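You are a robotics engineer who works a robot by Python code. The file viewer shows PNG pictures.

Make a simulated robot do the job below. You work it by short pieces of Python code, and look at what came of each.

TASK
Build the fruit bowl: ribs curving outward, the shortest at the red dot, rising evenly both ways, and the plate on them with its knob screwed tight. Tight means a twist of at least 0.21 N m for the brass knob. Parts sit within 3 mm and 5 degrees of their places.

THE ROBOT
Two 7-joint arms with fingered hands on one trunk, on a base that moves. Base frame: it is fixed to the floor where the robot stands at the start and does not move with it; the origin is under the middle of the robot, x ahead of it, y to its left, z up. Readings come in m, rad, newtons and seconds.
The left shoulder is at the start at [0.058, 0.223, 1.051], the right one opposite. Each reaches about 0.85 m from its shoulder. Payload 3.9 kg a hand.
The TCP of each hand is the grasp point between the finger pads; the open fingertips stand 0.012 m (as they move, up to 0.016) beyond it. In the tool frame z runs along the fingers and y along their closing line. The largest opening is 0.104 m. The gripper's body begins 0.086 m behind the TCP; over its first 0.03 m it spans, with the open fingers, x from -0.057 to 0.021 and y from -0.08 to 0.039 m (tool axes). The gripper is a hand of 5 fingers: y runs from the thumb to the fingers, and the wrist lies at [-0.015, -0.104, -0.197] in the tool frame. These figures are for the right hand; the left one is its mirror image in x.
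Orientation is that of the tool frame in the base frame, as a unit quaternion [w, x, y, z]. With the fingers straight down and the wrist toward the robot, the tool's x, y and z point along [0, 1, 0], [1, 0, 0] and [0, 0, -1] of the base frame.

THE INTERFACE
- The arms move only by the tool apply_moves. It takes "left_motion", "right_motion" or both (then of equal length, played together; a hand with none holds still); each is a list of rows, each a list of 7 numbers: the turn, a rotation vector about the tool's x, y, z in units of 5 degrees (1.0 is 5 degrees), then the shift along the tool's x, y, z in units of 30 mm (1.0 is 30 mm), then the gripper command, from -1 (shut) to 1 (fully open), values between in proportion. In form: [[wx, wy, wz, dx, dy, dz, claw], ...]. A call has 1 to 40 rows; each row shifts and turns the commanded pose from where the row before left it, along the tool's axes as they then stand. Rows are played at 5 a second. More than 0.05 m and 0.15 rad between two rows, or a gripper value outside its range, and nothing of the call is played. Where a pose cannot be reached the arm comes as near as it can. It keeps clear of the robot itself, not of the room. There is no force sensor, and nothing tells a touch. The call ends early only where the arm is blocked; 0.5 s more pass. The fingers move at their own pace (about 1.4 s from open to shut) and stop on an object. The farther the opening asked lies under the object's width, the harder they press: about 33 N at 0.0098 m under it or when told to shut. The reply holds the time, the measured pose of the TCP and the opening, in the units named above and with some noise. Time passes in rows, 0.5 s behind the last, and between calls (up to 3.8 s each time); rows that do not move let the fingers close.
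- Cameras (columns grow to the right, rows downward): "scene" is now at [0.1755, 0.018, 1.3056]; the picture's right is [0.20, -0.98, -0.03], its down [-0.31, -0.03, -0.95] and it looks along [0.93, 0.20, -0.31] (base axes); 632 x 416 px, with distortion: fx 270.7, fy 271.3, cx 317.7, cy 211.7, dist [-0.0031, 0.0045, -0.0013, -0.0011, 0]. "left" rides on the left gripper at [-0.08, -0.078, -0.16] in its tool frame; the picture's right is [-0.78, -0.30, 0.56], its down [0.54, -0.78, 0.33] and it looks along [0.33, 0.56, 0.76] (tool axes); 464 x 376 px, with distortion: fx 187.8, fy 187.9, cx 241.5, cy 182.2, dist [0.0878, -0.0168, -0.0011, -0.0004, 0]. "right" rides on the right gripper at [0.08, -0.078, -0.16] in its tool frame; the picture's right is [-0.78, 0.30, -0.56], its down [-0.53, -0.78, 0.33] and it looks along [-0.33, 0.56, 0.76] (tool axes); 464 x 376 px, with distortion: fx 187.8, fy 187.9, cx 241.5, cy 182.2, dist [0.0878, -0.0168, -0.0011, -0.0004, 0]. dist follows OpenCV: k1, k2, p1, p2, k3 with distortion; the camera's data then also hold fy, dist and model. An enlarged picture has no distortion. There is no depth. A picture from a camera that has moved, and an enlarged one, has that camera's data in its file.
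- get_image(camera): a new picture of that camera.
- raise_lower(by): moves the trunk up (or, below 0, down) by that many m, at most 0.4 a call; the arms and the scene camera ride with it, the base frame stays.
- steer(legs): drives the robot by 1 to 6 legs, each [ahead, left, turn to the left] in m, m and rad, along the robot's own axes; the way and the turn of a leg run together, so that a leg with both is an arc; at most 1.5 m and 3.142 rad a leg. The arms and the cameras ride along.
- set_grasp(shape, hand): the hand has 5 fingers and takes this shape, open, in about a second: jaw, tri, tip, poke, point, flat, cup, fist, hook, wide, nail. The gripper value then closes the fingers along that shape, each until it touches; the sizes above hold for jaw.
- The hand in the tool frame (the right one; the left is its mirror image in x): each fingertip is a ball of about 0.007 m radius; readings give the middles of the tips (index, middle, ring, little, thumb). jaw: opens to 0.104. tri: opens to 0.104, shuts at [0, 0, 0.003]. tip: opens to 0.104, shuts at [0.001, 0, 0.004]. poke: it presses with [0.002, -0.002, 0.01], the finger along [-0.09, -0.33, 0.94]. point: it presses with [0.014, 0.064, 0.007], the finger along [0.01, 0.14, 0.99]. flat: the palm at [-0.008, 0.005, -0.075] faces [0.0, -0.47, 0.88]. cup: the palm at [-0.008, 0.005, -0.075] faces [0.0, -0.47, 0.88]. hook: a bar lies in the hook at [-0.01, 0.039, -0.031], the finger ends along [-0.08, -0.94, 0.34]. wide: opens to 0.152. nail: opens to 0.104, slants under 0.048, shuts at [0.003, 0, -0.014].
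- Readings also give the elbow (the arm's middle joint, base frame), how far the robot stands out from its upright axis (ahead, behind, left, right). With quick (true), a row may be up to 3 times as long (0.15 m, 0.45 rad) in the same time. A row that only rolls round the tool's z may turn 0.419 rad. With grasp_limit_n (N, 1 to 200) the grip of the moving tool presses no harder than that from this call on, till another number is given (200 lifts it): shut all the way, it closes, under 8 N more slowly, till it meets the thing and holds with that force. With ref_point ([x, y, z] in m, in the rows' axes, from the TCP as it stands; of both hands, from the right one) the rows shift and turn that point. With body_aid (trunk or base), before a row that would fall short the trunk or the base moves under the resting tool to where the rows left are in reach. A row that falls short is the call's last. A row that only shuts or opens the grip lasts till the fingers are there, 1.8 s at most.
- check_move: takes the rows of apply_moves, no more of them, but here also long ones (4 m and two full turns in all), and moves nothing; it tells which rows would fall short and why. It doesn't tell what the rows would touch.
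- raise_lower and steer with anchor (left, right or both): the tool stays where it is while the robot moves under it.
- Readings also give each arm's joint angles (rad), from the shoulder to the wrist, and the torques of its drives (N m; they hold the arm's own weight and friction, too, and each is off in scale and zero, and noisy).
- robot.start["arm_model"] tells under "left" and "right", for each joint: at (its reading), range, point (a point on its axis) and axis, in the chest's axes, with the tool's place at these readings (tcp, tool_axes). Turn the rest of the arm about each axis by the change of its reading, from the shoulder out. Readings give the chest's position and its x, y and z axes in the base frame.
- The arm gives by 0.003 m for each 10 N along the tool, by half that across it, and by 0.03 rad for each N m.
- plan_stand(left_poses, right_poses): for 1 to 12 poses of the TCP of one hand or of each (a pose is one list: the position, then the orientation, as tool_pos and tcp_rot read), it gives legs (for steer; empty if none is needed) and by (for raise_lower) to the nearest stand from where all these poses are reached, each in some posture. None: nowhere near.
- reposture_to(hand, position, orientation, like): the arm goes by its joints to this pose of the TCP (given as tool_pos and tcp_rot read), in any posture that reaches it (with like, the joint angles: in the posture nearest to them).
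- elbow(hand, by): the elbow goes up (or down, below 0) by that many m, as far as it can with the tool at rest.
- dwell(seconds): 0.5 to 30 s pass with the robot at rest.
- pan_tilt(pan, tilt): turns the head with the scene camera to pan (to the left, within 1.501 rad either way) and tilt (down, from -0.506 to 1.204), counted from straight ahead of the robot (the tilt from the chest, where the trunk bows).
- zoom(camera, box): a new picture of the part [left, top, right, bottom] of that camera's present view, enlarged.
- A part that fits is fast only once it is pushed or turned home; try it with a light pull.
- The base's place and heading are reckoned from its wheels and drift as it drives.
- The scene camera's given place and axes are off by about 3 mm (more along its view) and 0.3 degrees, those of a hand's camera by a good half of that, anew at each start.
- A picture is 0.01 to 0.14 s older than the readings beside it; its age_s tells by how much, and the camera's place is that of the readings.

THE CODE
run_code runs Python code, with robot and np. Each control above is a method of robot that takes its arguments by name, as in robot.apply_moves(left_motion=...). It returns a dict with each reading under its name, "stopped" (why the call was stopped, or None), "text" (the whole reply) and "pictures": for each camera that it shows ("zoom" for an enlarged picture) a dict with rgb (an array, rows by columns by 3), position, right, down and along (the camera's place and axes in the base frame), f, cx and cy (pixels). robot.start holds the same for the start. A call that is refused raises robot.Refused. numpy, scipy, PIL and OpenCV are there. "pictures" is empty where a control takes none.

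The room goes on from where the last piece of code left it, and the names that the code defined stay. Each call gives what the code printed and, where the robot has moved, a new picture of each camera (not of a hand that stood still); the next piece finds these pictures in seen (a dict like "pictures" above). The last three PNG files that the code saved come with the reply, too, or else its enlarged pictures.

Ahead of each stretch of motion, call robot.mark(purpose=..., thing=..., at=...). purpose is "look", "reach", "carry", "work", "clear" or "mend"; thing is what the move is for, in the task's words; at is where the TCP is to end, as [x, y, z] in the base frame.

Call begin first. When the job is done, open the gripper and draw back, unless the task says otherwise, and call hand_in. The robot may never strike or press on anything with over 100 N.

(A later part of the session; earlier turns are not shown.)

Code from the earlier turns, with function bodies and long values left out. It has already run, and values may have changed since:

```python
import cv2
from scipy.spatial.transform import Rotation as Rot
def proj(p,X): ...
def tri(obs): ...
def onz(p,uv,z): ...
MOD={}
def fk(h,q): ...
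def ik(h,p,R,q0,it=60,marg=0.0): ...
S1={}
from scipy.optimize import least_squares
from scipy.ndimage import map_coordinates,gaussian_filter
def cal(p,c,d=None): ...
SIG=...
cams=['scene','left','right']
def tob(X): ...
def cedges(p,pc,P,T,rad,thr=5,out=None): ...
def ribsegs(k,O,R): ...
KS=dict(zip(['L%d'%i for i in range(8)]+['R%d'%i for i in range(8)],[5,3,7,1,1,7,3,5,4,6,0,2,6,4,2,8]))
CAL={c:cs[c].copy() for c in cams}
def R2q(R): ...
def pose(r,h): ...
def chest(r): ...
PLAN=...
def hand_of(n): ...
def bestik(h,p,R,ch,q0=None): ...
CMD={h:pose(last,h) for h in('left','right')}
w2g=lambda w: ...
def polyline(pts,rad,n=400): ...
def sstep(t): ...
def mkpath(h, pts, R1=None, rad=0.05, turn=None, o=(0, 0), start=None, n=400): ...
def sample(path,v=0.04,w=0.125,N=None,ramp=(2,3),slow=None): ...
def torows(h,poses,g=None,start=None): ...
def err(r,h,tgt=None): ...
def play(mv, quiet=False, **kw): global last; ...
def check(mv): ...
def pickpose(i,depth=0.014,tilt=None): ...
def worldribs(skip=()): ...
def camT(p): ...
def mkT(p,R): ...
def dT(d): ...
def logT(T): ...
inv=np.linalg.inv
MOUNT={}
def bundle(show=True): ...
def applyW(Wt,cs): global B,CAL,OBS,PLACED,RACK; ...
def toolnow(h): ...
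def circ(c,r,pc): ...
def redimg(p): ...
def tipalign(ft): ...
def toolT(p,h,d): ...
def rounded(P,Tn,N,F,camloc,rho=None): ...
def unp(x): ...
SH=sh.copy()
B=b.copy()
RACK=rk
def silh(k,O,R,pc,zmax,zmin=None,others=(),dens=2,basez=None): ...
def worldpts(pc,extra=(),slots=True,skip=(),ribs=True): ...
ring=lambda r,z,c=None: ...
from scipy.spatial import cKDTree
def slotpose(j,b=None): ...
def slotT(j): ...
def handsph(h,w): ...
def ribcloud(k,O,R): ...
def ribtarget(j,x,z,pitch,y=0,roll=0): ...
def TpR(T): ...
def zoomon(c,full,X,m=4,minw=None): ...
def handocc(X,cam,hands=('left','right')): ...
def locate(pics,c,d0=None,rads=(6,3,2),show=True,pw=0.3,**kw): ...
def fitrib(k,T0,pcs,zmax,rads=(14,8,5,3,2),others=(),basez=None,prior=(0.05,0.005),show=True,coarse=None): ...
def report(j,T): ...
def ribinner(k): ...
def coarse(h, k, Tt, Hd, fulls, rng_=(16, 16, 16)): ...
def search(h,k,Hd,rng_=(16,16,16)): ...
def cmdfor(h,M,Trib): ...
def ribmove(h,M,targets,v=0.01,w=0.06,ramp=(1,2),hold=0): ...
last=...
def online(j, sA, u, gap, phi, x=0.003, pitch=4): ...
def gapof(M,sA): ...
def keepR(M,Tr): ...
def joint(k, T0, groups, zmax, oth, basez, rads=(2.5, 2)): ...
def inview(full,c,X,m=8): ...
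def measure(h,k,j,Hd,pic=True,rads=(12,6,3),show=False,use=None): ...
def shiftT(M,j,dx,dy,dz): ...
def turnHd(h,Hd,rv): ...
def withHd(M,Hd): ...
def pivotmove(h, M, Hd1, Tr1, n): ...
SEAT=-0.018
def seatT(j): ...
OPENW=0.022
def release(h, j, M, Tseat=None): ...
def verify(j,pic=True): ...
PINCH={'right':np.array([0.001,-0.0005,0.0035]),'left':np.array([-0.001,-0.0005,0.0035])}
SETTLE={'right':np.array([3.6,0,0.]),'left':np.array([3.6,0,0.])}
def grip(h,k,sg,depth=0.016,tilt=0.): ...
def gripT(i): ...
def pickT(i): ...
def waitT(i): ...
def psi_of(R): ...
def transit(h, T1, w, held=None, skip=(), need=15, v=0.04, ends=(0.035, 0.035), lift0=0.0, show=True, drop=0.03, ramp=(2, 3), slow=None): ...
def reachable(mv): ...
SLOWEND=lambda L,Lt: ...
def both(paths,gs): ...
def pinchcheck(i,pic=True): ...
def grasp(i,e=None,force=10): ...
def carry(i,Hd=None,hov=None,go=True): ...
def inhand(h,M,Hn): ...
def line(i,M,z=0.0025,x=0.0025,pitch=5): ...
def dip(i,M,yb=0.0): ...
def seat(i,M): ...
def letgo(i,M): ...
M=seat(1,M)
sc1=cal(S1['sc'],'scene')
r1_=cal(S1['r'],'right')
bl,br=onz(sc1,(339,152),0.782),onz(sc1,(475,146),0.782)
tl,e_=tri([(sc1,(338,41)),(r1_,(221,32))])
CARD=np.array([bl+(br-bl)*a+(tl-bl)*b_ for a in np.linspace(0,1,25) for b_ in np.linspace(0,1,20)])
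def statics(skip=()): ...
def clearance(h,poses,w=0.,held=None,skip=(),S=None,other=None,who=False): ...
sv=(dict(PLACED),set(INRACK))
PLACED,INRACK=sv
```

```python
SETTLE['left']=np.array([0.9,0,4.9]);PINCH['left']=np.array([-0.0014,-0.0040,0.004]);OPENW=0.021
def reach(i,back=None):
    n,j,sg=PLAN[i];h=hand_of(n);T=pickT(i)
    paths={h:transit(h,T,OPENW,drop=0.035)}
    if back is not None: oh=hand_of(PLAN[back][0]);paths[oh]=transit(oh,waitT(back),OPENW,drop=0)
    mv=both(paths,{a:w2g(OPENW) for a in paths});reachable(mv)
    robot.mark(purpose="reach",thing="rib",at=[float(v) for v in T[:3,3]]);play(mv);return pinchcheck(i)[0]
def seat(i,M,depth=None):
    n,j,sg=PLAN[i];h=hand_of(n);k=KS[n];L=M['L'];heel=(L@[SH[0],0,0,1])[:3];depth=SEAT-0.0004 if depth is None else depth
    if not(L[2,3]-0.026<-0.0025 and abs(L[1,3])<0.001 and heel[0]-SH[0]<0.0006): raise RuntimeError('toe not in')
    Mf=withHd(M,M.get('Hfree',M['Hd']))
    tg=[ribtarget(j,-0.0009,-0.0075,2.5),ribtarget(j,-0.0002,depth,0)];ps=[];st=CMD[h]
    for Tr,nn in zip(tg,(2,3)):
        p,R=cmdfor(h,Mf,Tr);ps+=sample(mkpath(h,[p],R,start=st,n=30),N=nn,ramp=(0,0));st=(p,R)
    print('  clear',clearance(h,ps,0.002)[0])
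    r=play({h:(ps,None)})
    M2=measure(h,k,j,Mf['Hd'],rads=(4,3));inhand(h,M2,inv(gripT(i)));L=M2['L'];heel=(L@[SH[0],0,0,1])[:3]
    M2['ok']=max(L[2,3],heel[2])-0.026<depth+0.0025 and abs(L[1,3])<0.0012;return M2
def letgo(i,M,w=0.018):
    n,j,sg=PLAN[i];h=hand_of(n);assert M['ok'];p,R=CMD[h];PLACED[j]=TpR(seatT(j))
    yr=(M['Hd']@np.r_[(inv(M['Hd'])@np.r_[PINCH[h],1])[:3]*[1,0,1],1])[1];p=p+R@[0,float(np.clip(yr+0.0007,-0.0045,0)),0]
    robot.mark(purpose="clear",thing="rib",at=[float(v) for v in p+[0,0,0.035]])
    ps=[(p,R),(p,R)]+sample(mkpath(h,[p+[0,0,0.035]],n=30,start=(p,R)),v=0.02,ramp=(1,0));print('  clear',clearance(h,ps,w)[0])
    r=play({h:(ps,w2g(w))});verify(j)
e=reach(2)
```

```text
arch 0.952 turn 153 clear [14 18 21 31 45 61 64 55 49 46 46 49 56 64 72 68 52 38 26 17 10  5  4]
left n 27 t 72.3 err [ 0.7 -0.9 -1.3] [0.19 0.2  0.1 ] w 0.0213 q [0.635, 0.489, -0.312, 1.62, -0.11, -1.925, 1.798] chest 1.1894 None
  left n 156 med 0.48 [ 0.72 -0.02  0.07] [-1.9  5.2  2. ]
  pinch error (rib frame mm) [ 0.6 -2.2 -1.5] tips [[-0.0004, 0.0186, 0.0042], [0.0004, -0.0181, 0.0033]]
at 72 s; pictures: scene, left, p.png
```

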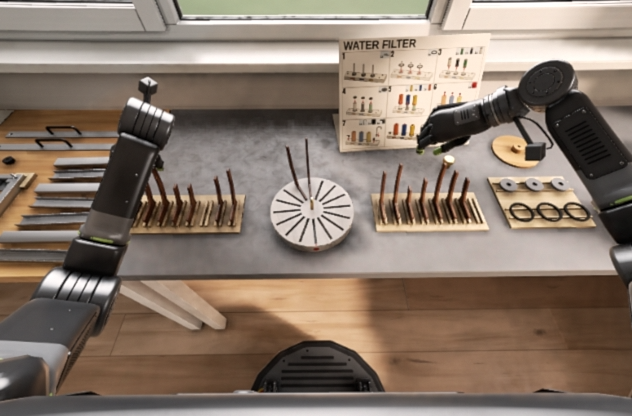

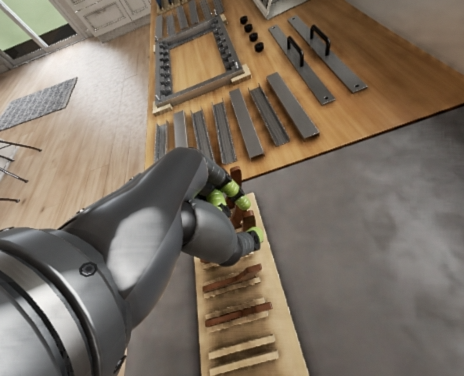

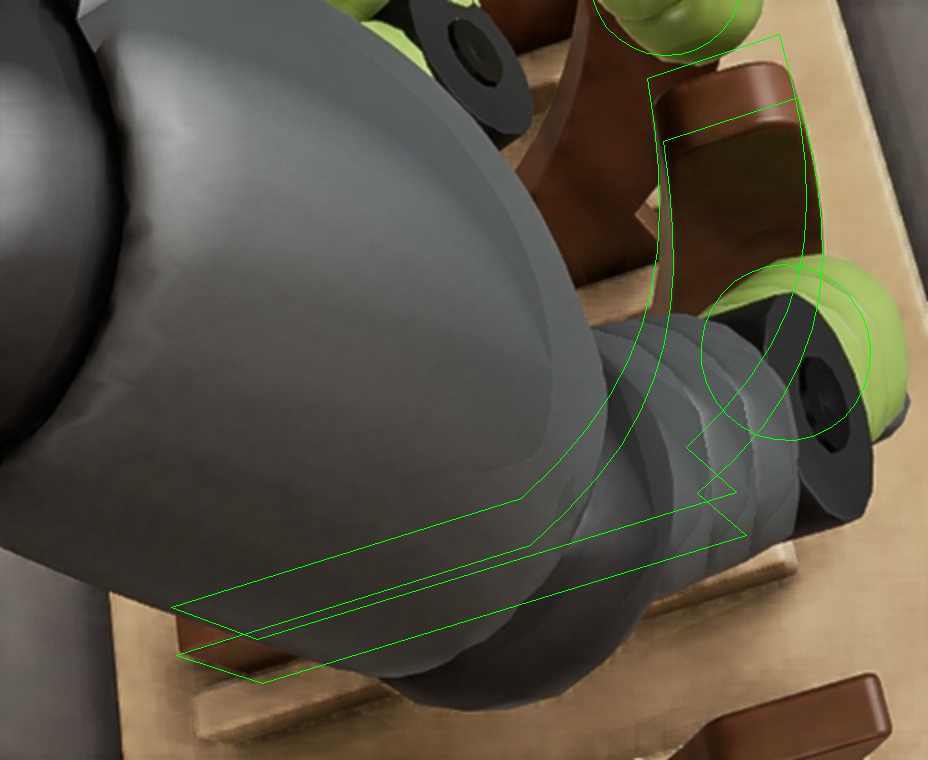

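```python
def armsph(h,q,ch):
    t,Q,P,A=fk(h,q);P=ch[0]+P@ch[1].T;S=[]
    for a,b_,r_ in((1,3,.06),(3,4,.055),(4,5,.045)):
        for s in np.linspace(0,1,7):S.append(np.r_[P[a]*(1-s)+P[b_]*s,r_])
    return np.array(S)
def losgap(cam,X,S):
    v=X-cam;L=np.linalg.norm(v,axis=1);v=v/L[:,None];c=S[:,:3]-cam;t=np.clip(v@c.T,0,L[:,None]-0.002);d=np.sqrt(np.maximum((c**2).sum(1)[None]-2*t*(v@c.T)+t**2,0))-S[:,3][None];return d.min(1)
ch=chest(last);cam=robot.get_image(camera='scene')['pictures']['scene']['position']
for i in range(2,16):
    n,j,sg=PLAN[i];h=hand_of(n);Tr=ribtarget(j,.002,.002,5);T=Tr@gripT(i);X=Tr[:3,3]+np.array([[0,0,0],[0,0,.026],[.034,0,0],[.068,0,0],[.07,0,.045]])@Tr[:3,:3].T
    q0=np.array(last['left_joint angles']) if sg=='A' else np.array(last['right_joint angles']);mg,q=bestik(h,*TpR(T),ch,q0)
    S=handsph(h,0);S=np.c_[T[:3,3]+S[:,:3]@T[:3,:3].T,S[:,3]*0.85]
    print(i,n,j,sg,'scene: arm',(losgap(cam,X,armsph(h,q,ch))*1000).round(),'hand',(losgap(cam,X,S)*1000).round(),'own cam',(losgap((T@MOUNT[h])[:3,3],X,S[:-7])*1000).round(),mg)
```

```text
Traceback (most recent call last):
  File "code66", line 11, in <module>
    q0=np.array(last['left_joint angles']) if sg=='A' else np.array(last['right_joint angles']);mg,q=bestik(h,*TpR(T),ch,q0)
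                                                                                                     ~~~~~~^^^^^^^^^^^^^^^^^
  File "code22", line 21, in bestik
    q=reach(h,p,R,ch,([q0] if q0 is not None else [])+[np.array(last[h+'_joint angles'])],marg=mg)
TypeError: reach() got an unexpected keyword argument 'marg'
at 72 s; pictures: none, as the robot has not moved
```

```python
def bestik(h,p,R,ch,q0=None):
    pc=ch[1].T@(p-ch[0]);Rc=ch[1].T@R
    for mg in (0.4,0.25,0.12,0.02):
        for s in ([q0] if q0 is not None else [])+[MOD[h]['at']]:
            q,ok=ik(h,pc,Rc,s,it=50,marg=mg)
            if ok:return mg,q.round(2)
    return None,q
for i in range(2,16):
    n,j,sg=PLAN[i];h=hand_of(n);Tr=ribtarget(j,.002,.002,5);T=Tr@gripT(i);X=Tr[:3,3]+np.array([[0,0,0],[0,0,.026],[.034,0,0],[.068,0,0],[.07,0,.045]])@Tr[:3,:3].T
    q0=np.array(last['left_joint angles']) if sg=='A' else np.array(last['right_joint angles']);mg,q=bestik(h,*TpR(T),ch,q0)
    S=handsph(h,0);S=np.c_[T[:3,3]+S[:,:3]@T[:3,:3].T,S[:,3]*0.85]
    print(i,n,j,sg,'scene: arm',(losgap(cam,X,armsph(h,q,ch))*1000).round(),'hand',(losgap(cam,X,S)*1000).round(),'own cam',(losgap((T@MOUNT[h])[:3,3],X,S[:-7])*1000).round(),mg)
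```

```text
2 L2 7 A scene: arm [78. 70. 64. 51. 34.] hand [102.  90.  80.  59.  36.] own cam [-4. -7. -6.  0. -7.] 0.25
3 R1 6 B scene: arm [118. 111.  99.  80.  66.] hand [ 31.  24.  11.  -8. -18.] own cam [57. 57. 57. 57. 43.] 0.4
4 R4 -6 A scene: arm [ -9. -18. -10. -13. -27.] hand [69. 63. 50. 32. 18.] own cam [-2. -5. -4.  2. -8.] 0.25
5 L7 -5 B scene: arm [52. 45. 38. 27. 10.] hand [34. 25. 38. 27. 10.] own cam [57. 57. 57. 55. 37.] 0.4
6 L0 5 A scene: arm [28. 19. 23. 19.  4.] hand [49. 42. 33. 20.  3.] own cam [ -6. -10.  -9.  -2.  -7.] 0.4
7 R0 4 B scene: arm [23. 16. 14. 12. -4.] hand [22. 15. 13. 10. -6.] own cam [57. 57. 57. 49. 28.] 0.4
8 R5 -4 A scene: arm [ 3. -3. 15. 28. 19.] hand [ 6. -3. 14. 27.  5.] own cam [-4. -8. -7. -1. -5.] 0.4
9 L6 -3 B scene: arm [33. 24. 44. 57. 43.] hand [29. 19. 23. 20. -3.] own cam [57. 57. 57. 43. 20.] 0.25
10 L1 3 A scene: arm [30. 22. 45. 63. 54.] hand [27. 18. 29. 22. -1.] own cam [ -9. -12. -10.  -4.  -4.] 0.4
11 R3 2 B scene: arm [31. 22. 44. 59. 46.] hand [ 8.  2.  5. 13. -6.] own cam [57. 57. 57. 35.  9.] 0.25
12 R6 -2 A scene: arm [ 81.  74. 102. 123. 114.] hand [-1. -7.  1. 15. -6.] own cam [ -8. -11. -10.  -4.  -3.] 0.4
13 L3 -1 B scene: arm [ 73.  63.  89. 107.  92.] hand [-2.  3. -6. 15. -5.] own cam [57. 57. 50. 27. -1.] 0.12
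14 L4 1 A scene: arm [ 99.  91. 119. 140. 128.] hand [-7. -5. -6. 16. -4.] own cam [-11. -13.  -6.  -1.  -5.] 0.4
15 R2 0 A scene: arm [144. 134. 157. 172. 158.] hand [ 1. -5.  1. 17.  7.] own cam [-10. -12.  -6.   2.   7.] 0.4
at 72 s; pictures: none, as the robot has not moved
```

```python
def coarse(h,k,Tt,Hd,fulls,rng_=(16,16,16)):
    m=PINCH[h];P=ribinner(k);Pt=Hd[:3,3]+P@Hd[:3,:3].T-m
    g_=np.stack(np.meshgrid(*[np.arange(-a,a+.1,1.) for a in rng_],indexing='ij'),-1).reshape(-1,3);Q=Rot.from_rotvec(np.radians(g_)).as_matrix()
    X=Tt[:3,3]+(np.einsum('nij,pj->npi',Q,Pt)+m)@Tt[:3,:3].T;sc=0
    for p,pc in fulls:
        f=cv2.GaussianBlur(p['rgb'].astype(np.float32),(0,0),0.6);im=np.clip(((f[...,0]-f[...,1])/(f.sum(2)+25)-0.04)/0.06,0,1)
        mk=np.zeros(im.shape,np.uint8)
        for w in worldribs():
            if ((w[1]-pc['position'])@pc['along'])>0.05:
                for S in ribsegs(*w[:3]): cv2.fillPoly(mk,[proj(pc,S).round().astype(np.int32)],1)
        im=np.where(cv2.dilate(mk,np.ones((3,3),np.uint8))>0,np.minimum(im,0.5),im);im=cv2.GaussianBlur(im.astype(np.float32),(0,0),1.2)
        uv=proj(pc,X.reshape(-1,3));sc=sc+map_coordinates(im,[uv[:,1],uv[:,0]],order=1).reshape(len(Q),-1).mean(1)
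    i=(sc-0.002*np.linalg.norm(g_,axis=1)).argmax();print('  coarse',g_[i],round(float(sc[i]),2));return mkT(m-Q[i]@m,Q[i])@Hd
def search(h,k,Hd,rng_=(16,16,16)):
    fl={c:robot.get_image(camera=c)['pictures'][c] for c in cams};Tt=camT(fl[h])@inv(MOUNT[h]);T0=Tt@Hd
    c=(T0@[.05,0,.04,1])[:3];box=c+0.075*np.array([[1,0,0],[-1,0,0],[0,1,0],[0,-1,0],[0,0,1],[0,0,-.7]]);fs=[]
    for cn in cams:
        if cn==h or inview(fl[cn],cn,box).sum()>=3: p=zoomon(cn,fl[cn],box,minw=170);fs.append((p,cal(p,cn)))
    return coarse(h,k,Tt,Hd,fs,rng_)
grasp(2);M=carry(2)
```

```text
left n 1 t 73.6 err [ 0.7 -0.8 -1.3] [0.19 0.2  0.1 ] w 0.003 q [0.635, 0.489, -0.312, 1.62, -0.11, -1.927, 1.796] chest 1.1894 None
  tips [-0.0023, 0.0047, 0.0037] [0.0003, -0.0113, 0.0032]
  arch 1.039 turn -17 clear [27 30 30 31 43 60 67 66 59 46 31 22 33 54 65 40 21 22 25 28 35 28 10]
left n 21 t 81.2 err [-1.2 -0.6 -0.2] [-0.01  0.09 -0.36] w 0.0023 q [1.501, -0.08, -1.66, 1.096, 0.85, -1.775, 2.66] chest 1.1904 None
  tips [-0.0013, 0.0051, 0.0032] [0.0001, -0.01, 0.0022]
  coarse [ 1.  1. -1.] 1.94
  joint 137/0.15 6/0.46 | 25/0.46 6/0.19 | 337/0.12 92/0.16 | 175/0.20 107/0.10 | 346/0.10 110/0.24 | 162/0.16 112/0.18
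  toe x 4.91 y -0.37 z 10.97 | heel x 4.31 y -3.52 z 19.46 | yaw -2.68 toe-down 7.17 roll -2.55
  tool-cmd (world mm) [-1.71  0.8  -1.15] [-0.03  0.37 -0.23]
  in hand: turn [ 3.47 -2.14  1.45] pinch [ 94.8  -1.  109.8] nominal [ 94.5  -0.  113. ]
at 81 s; pictures: scene, left, m.png
```

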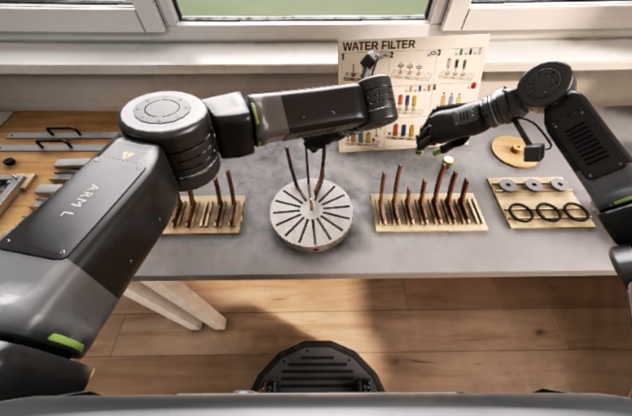

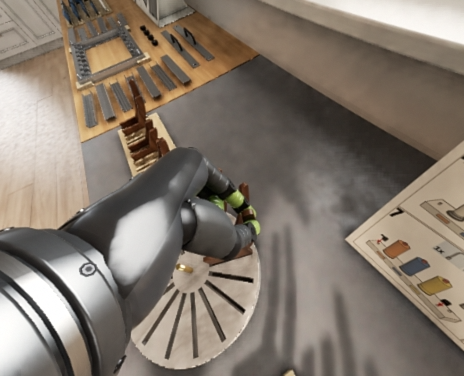

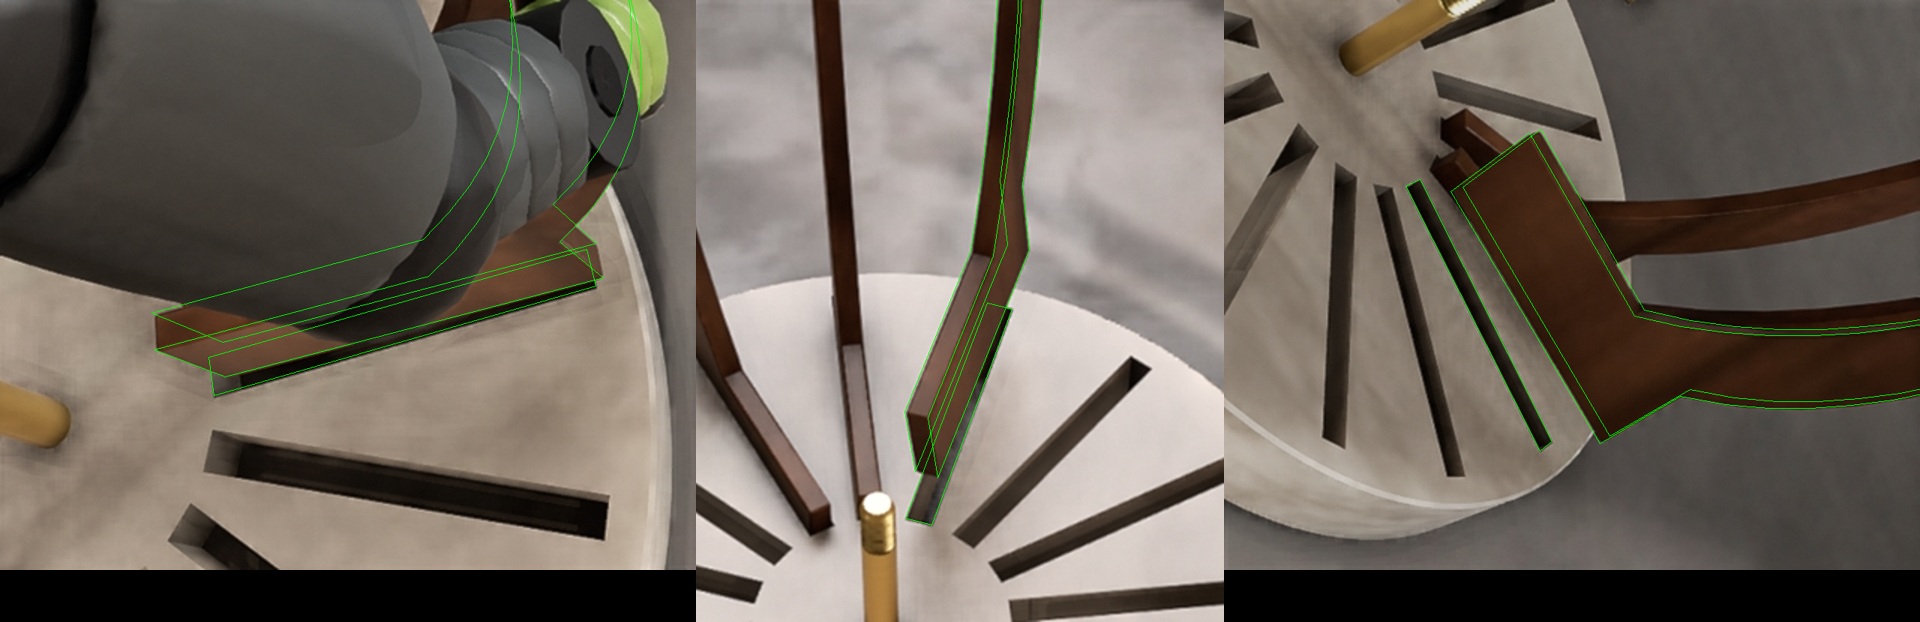

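```python
def toein(M):
    L=M['L'];heel=(L@[SH[0],0,0,1])[:3];return L[2,3]-0.026<-0.0025 and abs(L[1,3])<0.001 and heel[0]-SH[0]<0.0006 and abs(heel[1])<0.0022
def insert(i,M,depth=None):
    global MM
    M=line(i,M);MM=M;L=M['L']
    if abs(L[1,3])>0.0035 or abs(L[0,3]-0.0025)>0.003: print('  again');M=line(i,M,z=0.002);MM=M
    M=dip(i,M);MM=M
    if not toein(M): print('TOE NOT IN');return M
    M=seat(i,M,depth);MM=M
    if not M['ok']: print('NOT SEATED');return M
    letgo(i,M);print('DONE',i);return M
M=insert(2,M)
```

```text
clear (array([25, 23, 22, 22]), array([9, 8, 7, 7]))
left n 4 t 82.4 err [-0.9  0.7 -1.5] [-0.05  0.07 -0.22] w 0.0023 q [1.48, -0.155, -1.679, 0.962, 0.846, -1.796, 2.637] chest 1.1904 None
  tips [-0.0013, 0.0051, 0.0032] [0.0001, -0.01, 0.0022]
  coarse [ 0.  1. -1.] 1.88
  joint 123/0.17 5/0.51 | 25/0.48 4/0.15 | 329/0.07 97/0.09 | 171/0.14 110/0.09 | 340/0.10 100/0.17 | 156/0.17 111/0.19
  toe x 2.93 y -0.01 z 1.59 | heel x 2.65 y -0.00 z 7.73 | yaw 0.00 toe-down 5.18 roll -0.36
  tool-cmd (world mm) [-1.65  1.13 -1.81] [-0.15  0.34 -0.18]
  in hand: turn [ 3.77 -2.2   1.37] pinch [ 94.6  -1.4 109.7] nominal [ 94.5  -0.  113. ]
left n 5 t 83.7 err [-1.7 -1.   0.6] [-0.15 -0.05 -0.48] w 0.0023 q [1.47, -0.147, -1.679, 0.986, 0.84, -1.803, 2.655] chest 1.1904 None
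  joint 125/0.19 3/0.98 | 25/0.38 3/0.07 | 316/0.06 74/0.13 | 167/0.17 96/0.12 | 326/0.10 93/0.18 | 151/0.20 88/0.21
  toe x -0.75 y -0.37 z -3.79 | heel x -1.06 y -0.80 z 2.68 | yaw -0.36 toe-down 5.46 roll -0.29
  tool-cmd (world mm) [-2.02  0.18 -0.87] [-0.35  0.3  -0.26]
  in hand: turn [ 3.7  -2.37  1.71] pinch [ 94.6  -1.3 110.1] nominal [ 94.5  -0.  113. ]
  clear [17 15 13 10  9]
left n 5 t 85.2 err [-1.2 -0.4  0.4] [-0.25 -0.05  0.06] w 0.0023 q [1.431, -0.257, -1.689, 0.721, 0.85, -1.744, 2.503] chest 1.1904 None
  joint 105/0.19 3/0.24 | 19/0.57 2/0.43 | 308/0.07 49/0.08 | 180/0.16 72/0.03 | 340/0.09 85/0.10 | 155/0.20 82/0.12
  toe x -0.97 y 0.12 z -17.95 | heel x -0.97 y 0.12 z -18.20 | yaw 0.01 toe-down -0.21 roll -0.19
  tool-cmd (world mm) [-2.24  0.95 -0.26] [-0.41  0.11  0.08]
  in hand: turn [ 4.07 -1.77  1.59] pinch [ 94.5  -1.3 110.1] nominal [ 94.5  -0.  113. ]
  clear [ 4  4  4  4 10]
left n 5 t 86.7 err [-1.8 -0.1 -1.7] [-0.15 -0.18 -0.03] w 0.0176 q [1.485, -0.248, -1.648, 0.756, 0.86, -1.801, 2.48] chest 1.1904 None
  joint 359/0.09 104/0.05 | 371/0.09 108/0.05
  toe x 0.08 y 0.33 z -18.20 | heel x 0.08 y -0.10 z -18.30 | yaw -0.37 toe-down -0.08 roll -0.03
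DONE 2
at 87 s; pictures: scene, left, m.png, v.png
```

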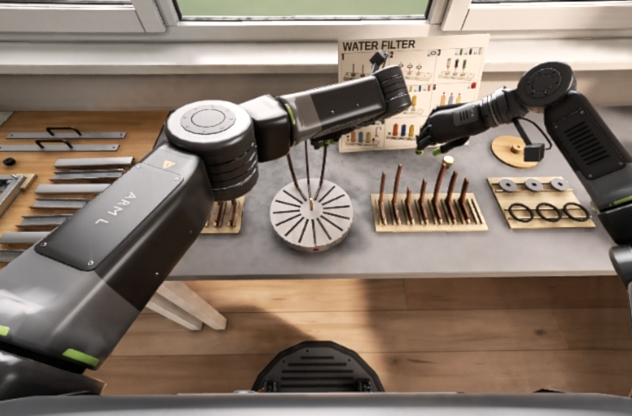

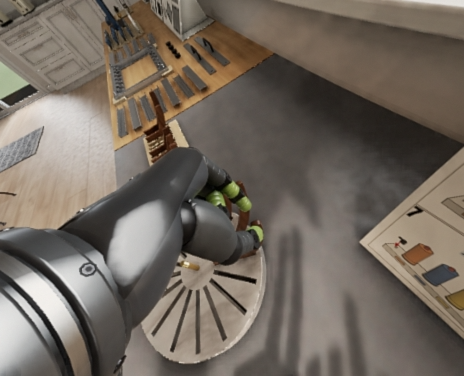

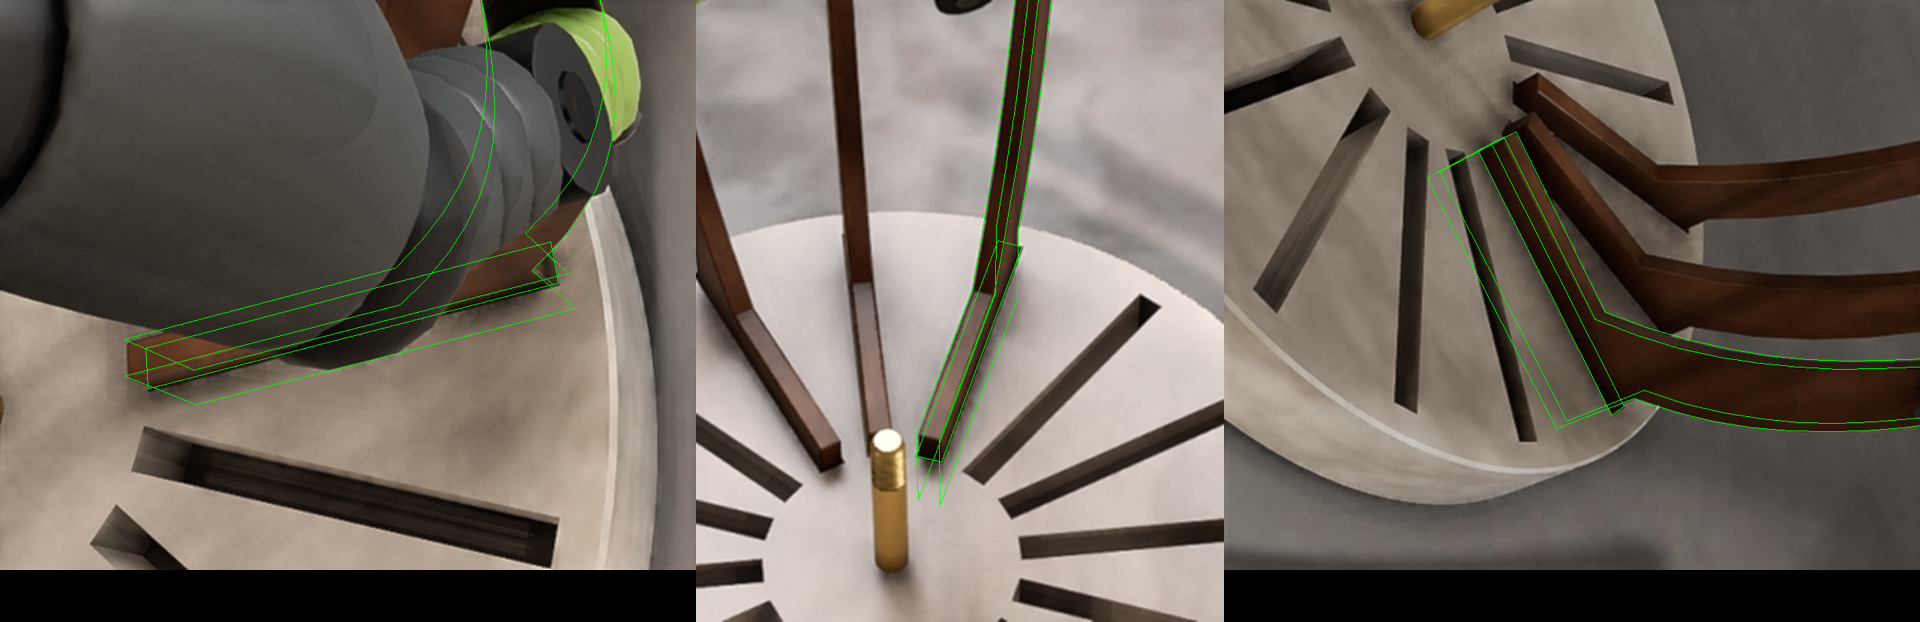

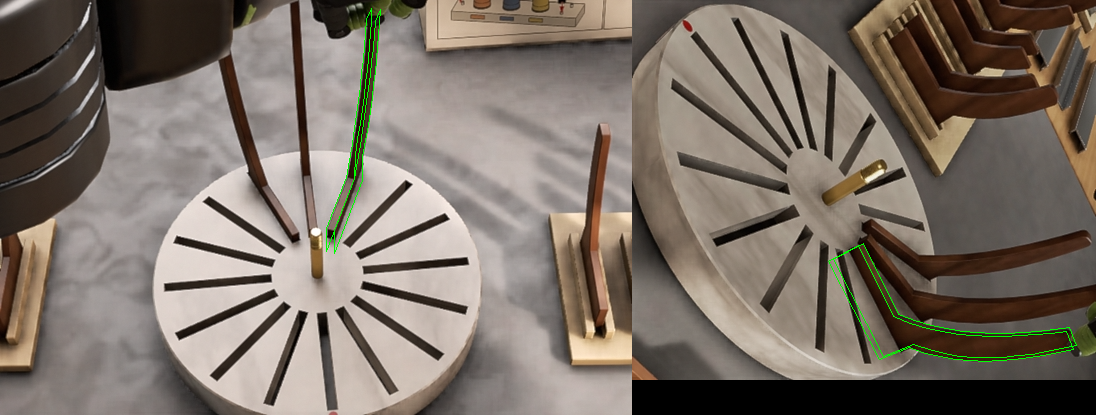

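```python
SETTLE['left']=np.array([2.6,0,5.5]);PINCH['left']=np.array([-0.0011,-0.0035,0.0035]);PINCH['right']=np.array([0.001,-0.0025,0.0035]);SETTLE['right']=np.array([3.3,0,-2.])
def locate(pics,c,d0=None,rads=(6,3,2),show=True,pw=0.3,**kw):
    d=(CAL[c] if d0 is None else d0).copy();W=[]
    for p in pics:
        pc=cal(p,c,d);P,T=worldpts(pc,**kw);uv=proj(pc,P);H_,W_=p['rgb'].shape[:2]
        ok=(uv[:,0]>0)&(uv[:,0]<W_)&(uv[:,1]>0)&(uv[:,1]<H_);P,T=P[ok],T[ok];ok=~handocc(P,pc['position']);W.append((P[ok],T[ok]))
    for it,rad in enumerate(rads):
        use=[i for i in range(len(pics)) if len(W[i][0]) and (it>0 or i==0 or len(rads)<3)]
        E={i:cedges(pics[i],cal(pics[i],c,d),*W[i],rad) for i in use}
        f=lambda d:np.r_[np.concatenate([np.zeros(0)]+[((proj(cal(pics[i],c,d),W[i][0][ok])-uv[ok])*n[ok]).sum(1) for i,(uv,n,ok) in E.items() if ok.any()]),pw*(d-CAL[c])/SIG[c]]
        s=least_squares(f,d,loss='cauchy',f_scale=0.15*rad,x_scale=1e-3);d=s.x
    if show: print(' ',c,'n',len(s.fun),'med %.2f'%np.median(np.abs(s.fun)),np.degrees(d[:3]).round(2),(d[3:]*1000).round(1))
    LQ[c]=(len(s.fun),np.median(np.abs(s.fun)));return d
LQ={}
e=reach(3,back=5)
```

```text
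Traceback (most recent call last):
  File "code70", line 15, in <module>
    e=reach(3,back=5)
  File "code65", line 4, in reach
    paths={h:transit(h,T,OPENW,drop=0.035)}
             ~~~~~~~^^^^^^^^^^^^^^^^^^^^^^
  File "code59", line 24, in transit
    if best is None: raise RuntimeError('no arch %s'%c)
                     ^^^^^^^^^^^^^^^^^^^^^^^^^^^^^^^^^^
RuntimeError: no arch [ 46  51  56  62  62  60  58  57  55  53  51  50  49  48  47  46  45  44
  44  43  42  41  40  39  38  36  34  30  25  20  14   8   2  -2  -6  -8
  -9  -9 -10  -9  -9  -8  -8  -7  -5  -3  -1   1   4   6  10  13  16  19
  22  26  30  34  30  24  18  13   9   5   4   5   5]
at 87 s; pictures: none, as the robot has not moved
```

```python
FAR=(np.array([5.,5,5]),np.eye(3))
def transit(h,T1,w,held=None,skip=(),need=15,lift0=0.0,show=True,drop=0.03,other=None):
    p0,R0=CMD[h];p1,R1=TpR(T1);turn=np.radians(psi_of(R1)-psi_of(R0));best=None
    for zc in np.arange(p1[2]+drop,1.13,0.01):
        if lift0>0 and zc<p0[2]+lift0: continue
        pts=([np.r_[p0[:2],zc]] if zc-p0[2]>0.002 else [])+([np.r_[p1[:2],zc]] if zc-p1[2]>0.002 else [])+[p1]
        path=mkpath(h,pts,R1,rad=0.06,turn=turn,o=(min(lift0,0.03),min(drop,0.03)));dense=[(path[0][i],path[1][i]) for i in range(0,400,6)]
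        dh,dr,dz=clearance(h,dense,w,held,skip,other=other);P=np.array([p for p,_ in dense]);c=np.minimum(dh,dr) if held else dh
        lim=np.minimum(need,np.minimum(min(c[0],need)-2+300*np.maximum(0,np.linalg.norm(P-p0,axis=1)-0.012),min(c[-1],need)-2+300*np.maximum(0,np.linalg.norm(P-p1,axis=1)-0.018)))
        if (c>=lim).all(): best=path;break
    if best is None: raise RuntimeError('no arch %s'%c)
    if show: print('  arch %.3f turn %.0f clear'%(zc,np.degrees(turn)),c[::3])
    return best
def reach(i,back=None):
    n,j,sg=PLAN[i];h=hand_of(n);T=pickT(i)
    paths={h:transit(h,T,OPENW,drop=0.035,other=None if back is None else FAR)}
    if back is not None: oh=hand_of(PLAN[back][0]);paths[oh]=transit(oh,waitT(back),OPENW,drop=0,other=FAR)
    mv=both(paths,{a:w2g(OPENW) for a in paths})
    if back is not None:
        Sa,Sb=handsph(h,OPENW),handsph(oh,OPENW);gap=[(np.linalg.norm((a[0]+Sa[:,:3]@a[1].T)[:,None]-(b_[0]+Sb[:,:3]@b_[1].T)[None],axis=2)-Sa[:,3][:,None]-Sb[:,3][None]).min() for a,b_ in zip(mv[h][0],mv[oh][0])]
        print('  hand gap',round(min(gap)*1000));assert min(gap)>0.02
    reachable(mv)
    robot.mark(purpose="reach",thing="rib",at=[float(v) for v in T[:3,3]]);play(mv);e=pinchcheck(i)[0]
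    if LQ[h][0]<300 or LQ[h][1]>0.3: e=(pose(last,h)[0]-T[:3,3])@RACK[n][1];print('  poor view; by the readings',(e*1000).round(1));e=e if np.abs(e).max()>0.0025 else None
    return e
e=reach(3,back=5)
```

```text
arch 0.937 turn -2 clear [46 42 39 36 33 31 28 25 22 20 17 15 13 11 10  8  8  7  6  5  5  5  5]
  arch 0.960 turn -166 clear [12 19 16 16 20 28 29 28 30 36 43 52 63 73 64 56 52 52 55 54 56 60 63]
  hand gap 81
right n 27 t 93.2 err [ 0.2 -0.   0.9] [-0.16  0.06  0.19] w 0.0198 q [0.843, 0.744, -0.726, 1.487, 1.532, -1.176, -1.276] chest 1.1902 None
left n 27 t 93.2 err [-0.5  0.7  0.2] [-0.07  0.3   0.05] w 0.0193 q [1.496, 1.075, -1.6, 1.496, 2.147, -0.881, -1.428] chest 1.1902 None
  right n 893 med 0.15 [-0.06 -0.01 -0.06] [-0.4  0.6  2.1]
  pinch error (rib frame mm) [-0.3  0.3  0.3] tips [[0.0, 0.018, 0.0043], [-0.0003, -0.018, 0.003]]
at 93 s; pictures: scene, right, left, p.png
```

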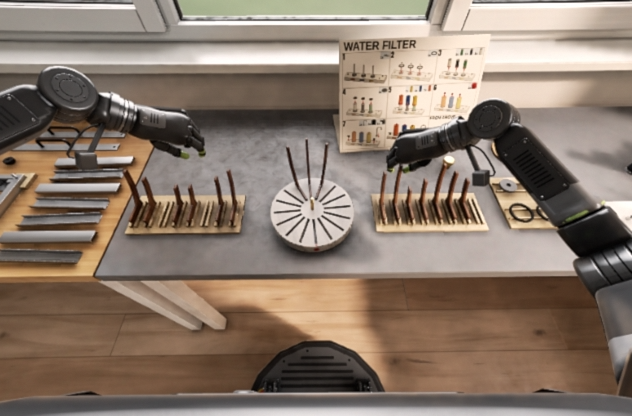

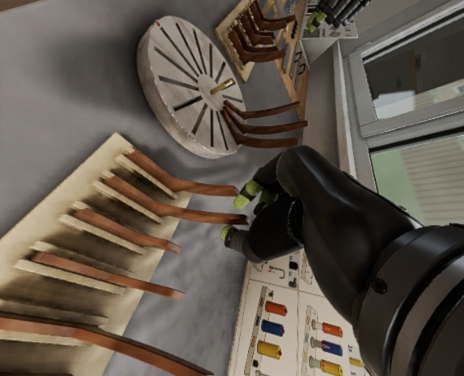

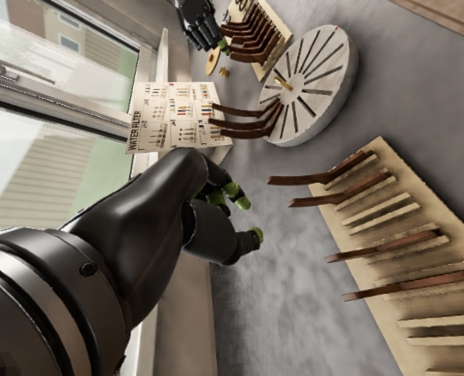

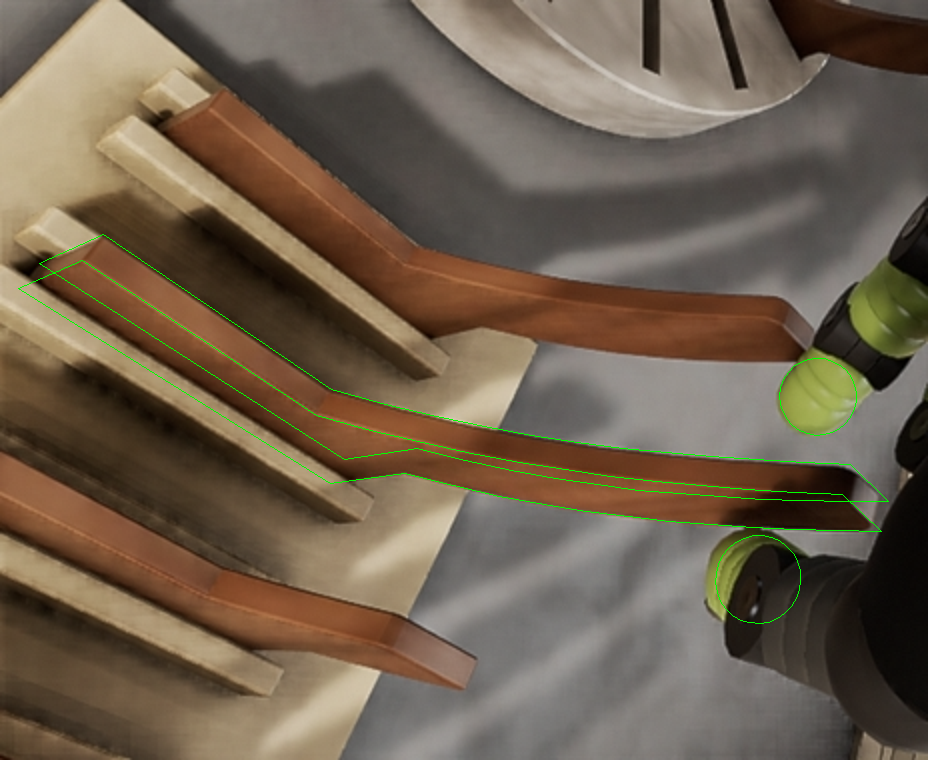

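```python
grasp(3,e);M=carry(3)
```

```text
right n 1 t 94.7 err [ 0.3 -0.   0.9] [-0.14  0.04  0.06] w 0.0031 q [0.843, 0.744, -0.726, 1.489, 1.531, -1.176, -1.276] chest 1.1902 None
  tips [0.0009, 0.0055, 0.0037] [0.0001, -0.0097, 0.002]
  arch 1.018 turn -39 clear [15 23 30 29 29 28 27 23 19 18 22 30 40 52 64 77 65 52 39 30 28 19  9]
right n 13 t 98.5 err [ 0.9 -0.8  1.9] [-0.09 -0.06  0.04] w 0.0005 q [0.988, 0.415, -0.969, 1.693, 0.564, -1.225, -0.003] chest 1.1904 None
  tips [0.0009, 0.0055, 0.0037] [-0.0004, -0.0101, 0.0026]
  coarse [-1. -3. -3.] 2.56
  joint 288/0.20 121/0.17 | 54/0.26 99/0.18 | 321/0.07 71/0.16 | 169/0.17 76/0.13 | 394/0.10 128/0.07 | 147/0.25 122/0.11
  toe x 8.36 y -3.14 z 10.07 | heel x 7.78 y -1.45 z 18.76 | yaw 1.44 toe-down 7.34 roll -2.36
  tool-cmd (world mm) [1.28 0.2  0.58] [-0.01  0.12  0.14]
  in hand: turn [ 1.49 -2.37 -2.01] pinch [ 92.   -1.8 101.3] nominal [ 92.2  -0.  102.1]
at 98 s; pictures: scene, right, m.png
```

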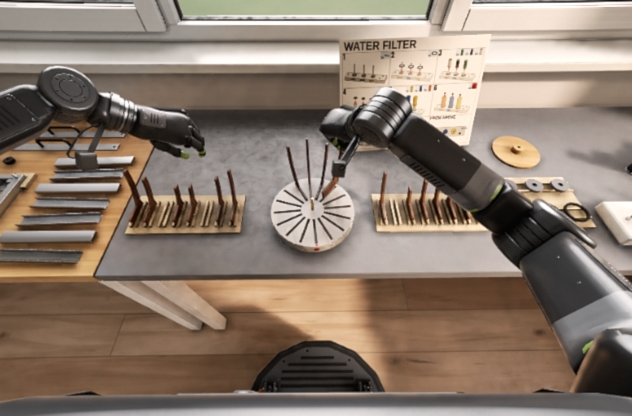

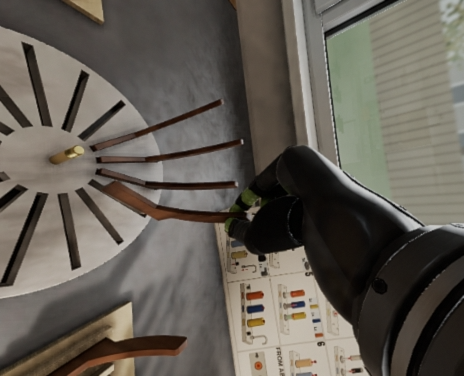

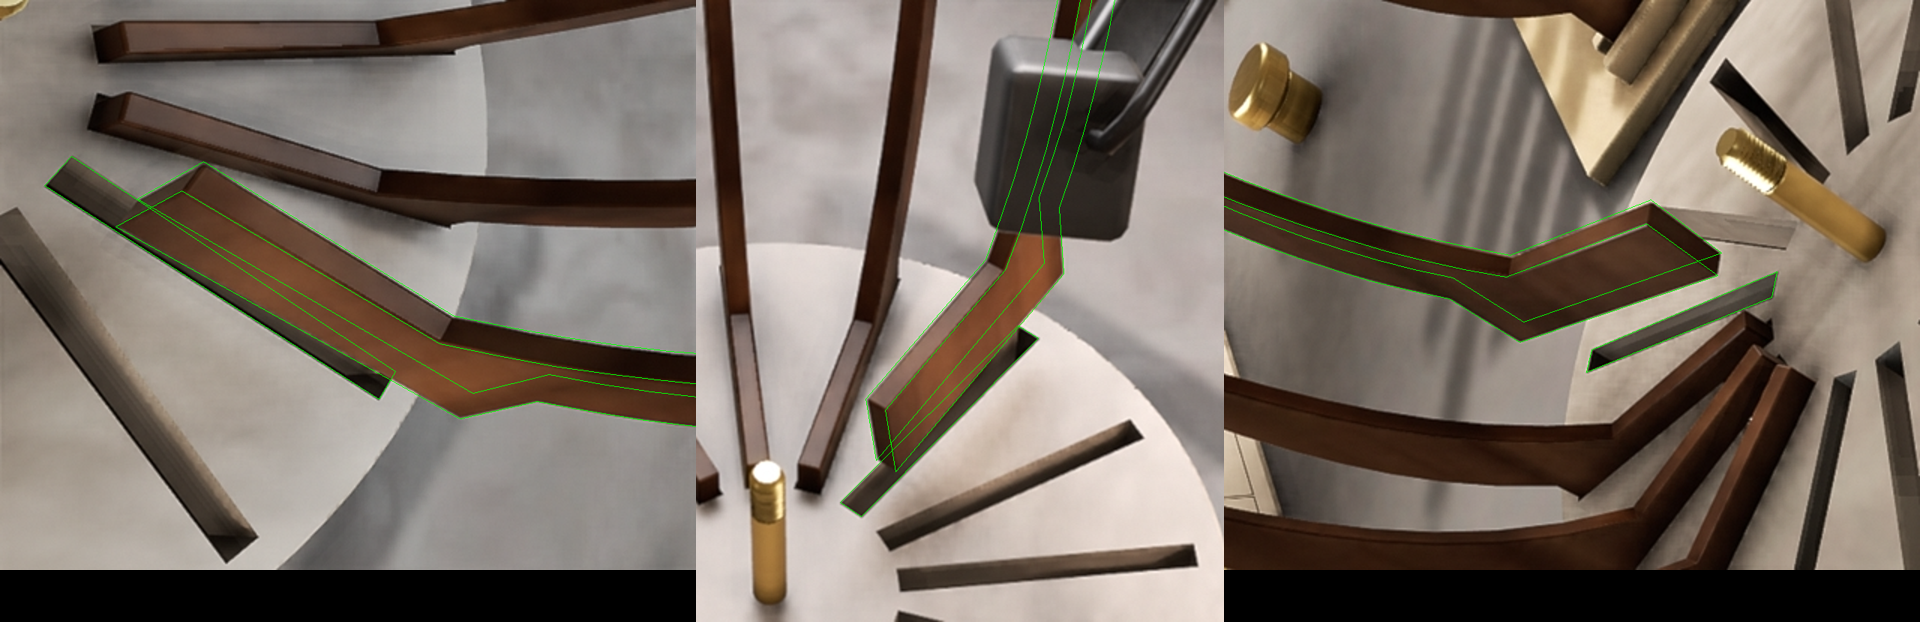

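```python
HOV=dict(x=0.0,z=0.013,pitch=3.2)
M=insert(3,M)
```

```text
clear (array([25, 25, 24]), array([11,  8,  8]))
right n 3 t 99.5 err [ 0.9  0.8 -0.4] [-0.13 -0.28 -0.11] w 0.0007 q [0.955, 0.442, -0.965, 1.714, 0.555, -1.18, 0.049] chest 1.1887 None
  tips [0.0009, 0.0055, 0.0037] [-0.0005, -0.0087, 0.0022]
  coarse [ 0. -1.  0.] 2.63
  joint 299/0.19 116/0.19 | 40/0.43 94/0.13 | 306/0.08 70/0.18 | 168/0.17 85/0.09 | 383/0.12 116/0.10 | 151/0.26 114/0.22
  toe x 2.03 y 1.61 z 1.07 | heel x 1.75 y 0.17 z 7.11 | yaw -1.22 toe-down 5.09 roll 0.40
  tool-cmd (world mm) [ 0.13  0.2  -0.39] [-0.12 -0.05 -0.15]
  in hand: turn [ 1.56 -2.35 -1.07] pinch [ 92.   -1.9 101.6] nominal [ 92.2  -0.  102.1]
right n 5 t 100.8 err [-0.1 -1.1  2.3] [-0.23 -0.22 -0.13] w 0.0007 q [0.942, 0.445, -0.967, 1.724, 0.545, -1.178, 0.056] chest 1.1888 None
  joint 295/0.18 105/0.15 | 29/0.69 78/0.20 | 287/0.07 53/0.10 | 164/0.15 73/0.13 | 379/0.10 105/0.06 | 147/0.27 104/0.14
  toe x -0.30 y -0.24 z -2.83 | heel x -0.61 y -2.02 z 3.34 | yaw -1.50 toe-down 5.21 roll 0.46
  tool-cmd (world mm) [-0.04 -1.06  1.16] [-0.17 -0.11 -0.18]
  in hand: turn [ 1.61 -2.42 -0.83] pinch [ 91.9  -2.  101.9] nominal [ 92.2  -0.  102.1]
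  clear [20 17 15 13 11]
right n 5 t 102.2 err [0.1 0.  1.8] [-0.01 -0.28 -0.08] w 0.0007 q [0.93, 0.443, -0.948, 1.618, 0.663, -1.094, -0.023] chest 1.1889 None
  joint 293/0.14 74/0.12 | 29/0.82 49/0.18 | 285/0.12 45/0.07 | 197/0.17 60/0.06 | 371/0.11 77/0.06 | 190/0.27 77/0.06
  toe x -0.98 y 0.39 z -17.97 | heel x -0.98 y 0.32 z -18.25 | yaw -0.06 toe-down -0.23 roll -0.14
  tool-cmd (world mm) [-0.11 -0.44  1.35] [-0.05 -0.23 -0.14]
  in hand: turn [ 1.91 -2.16 -1.07] pinch [ 91.7  -2.2 101.8] nominal [ 92.2  -0.  102.1]
  clear [ 5  5  5  4 11]
right n 5 t 104.5 err [ 1.8 -0.9  0.4] [-0.06 -0.13 -0.1 ] w 0.0221 q [0.984, 0.445, -0.925, 1.646, 0.707, -1.168, -0.023] chest 1.1888 None
  joint 366/0.08 86/0.06 | 378/0.10 101/0.04 | 292/0.12 99/0.05
  toe x -1.14 y 0.50 z -18.01 | heel x -1.14 y 0.38 z -18.22 | yaw -0.10 toe-down -0.18 roll -0.07
DONE 3
at 105 s; pictures: scene, right, m.png, v.png
```

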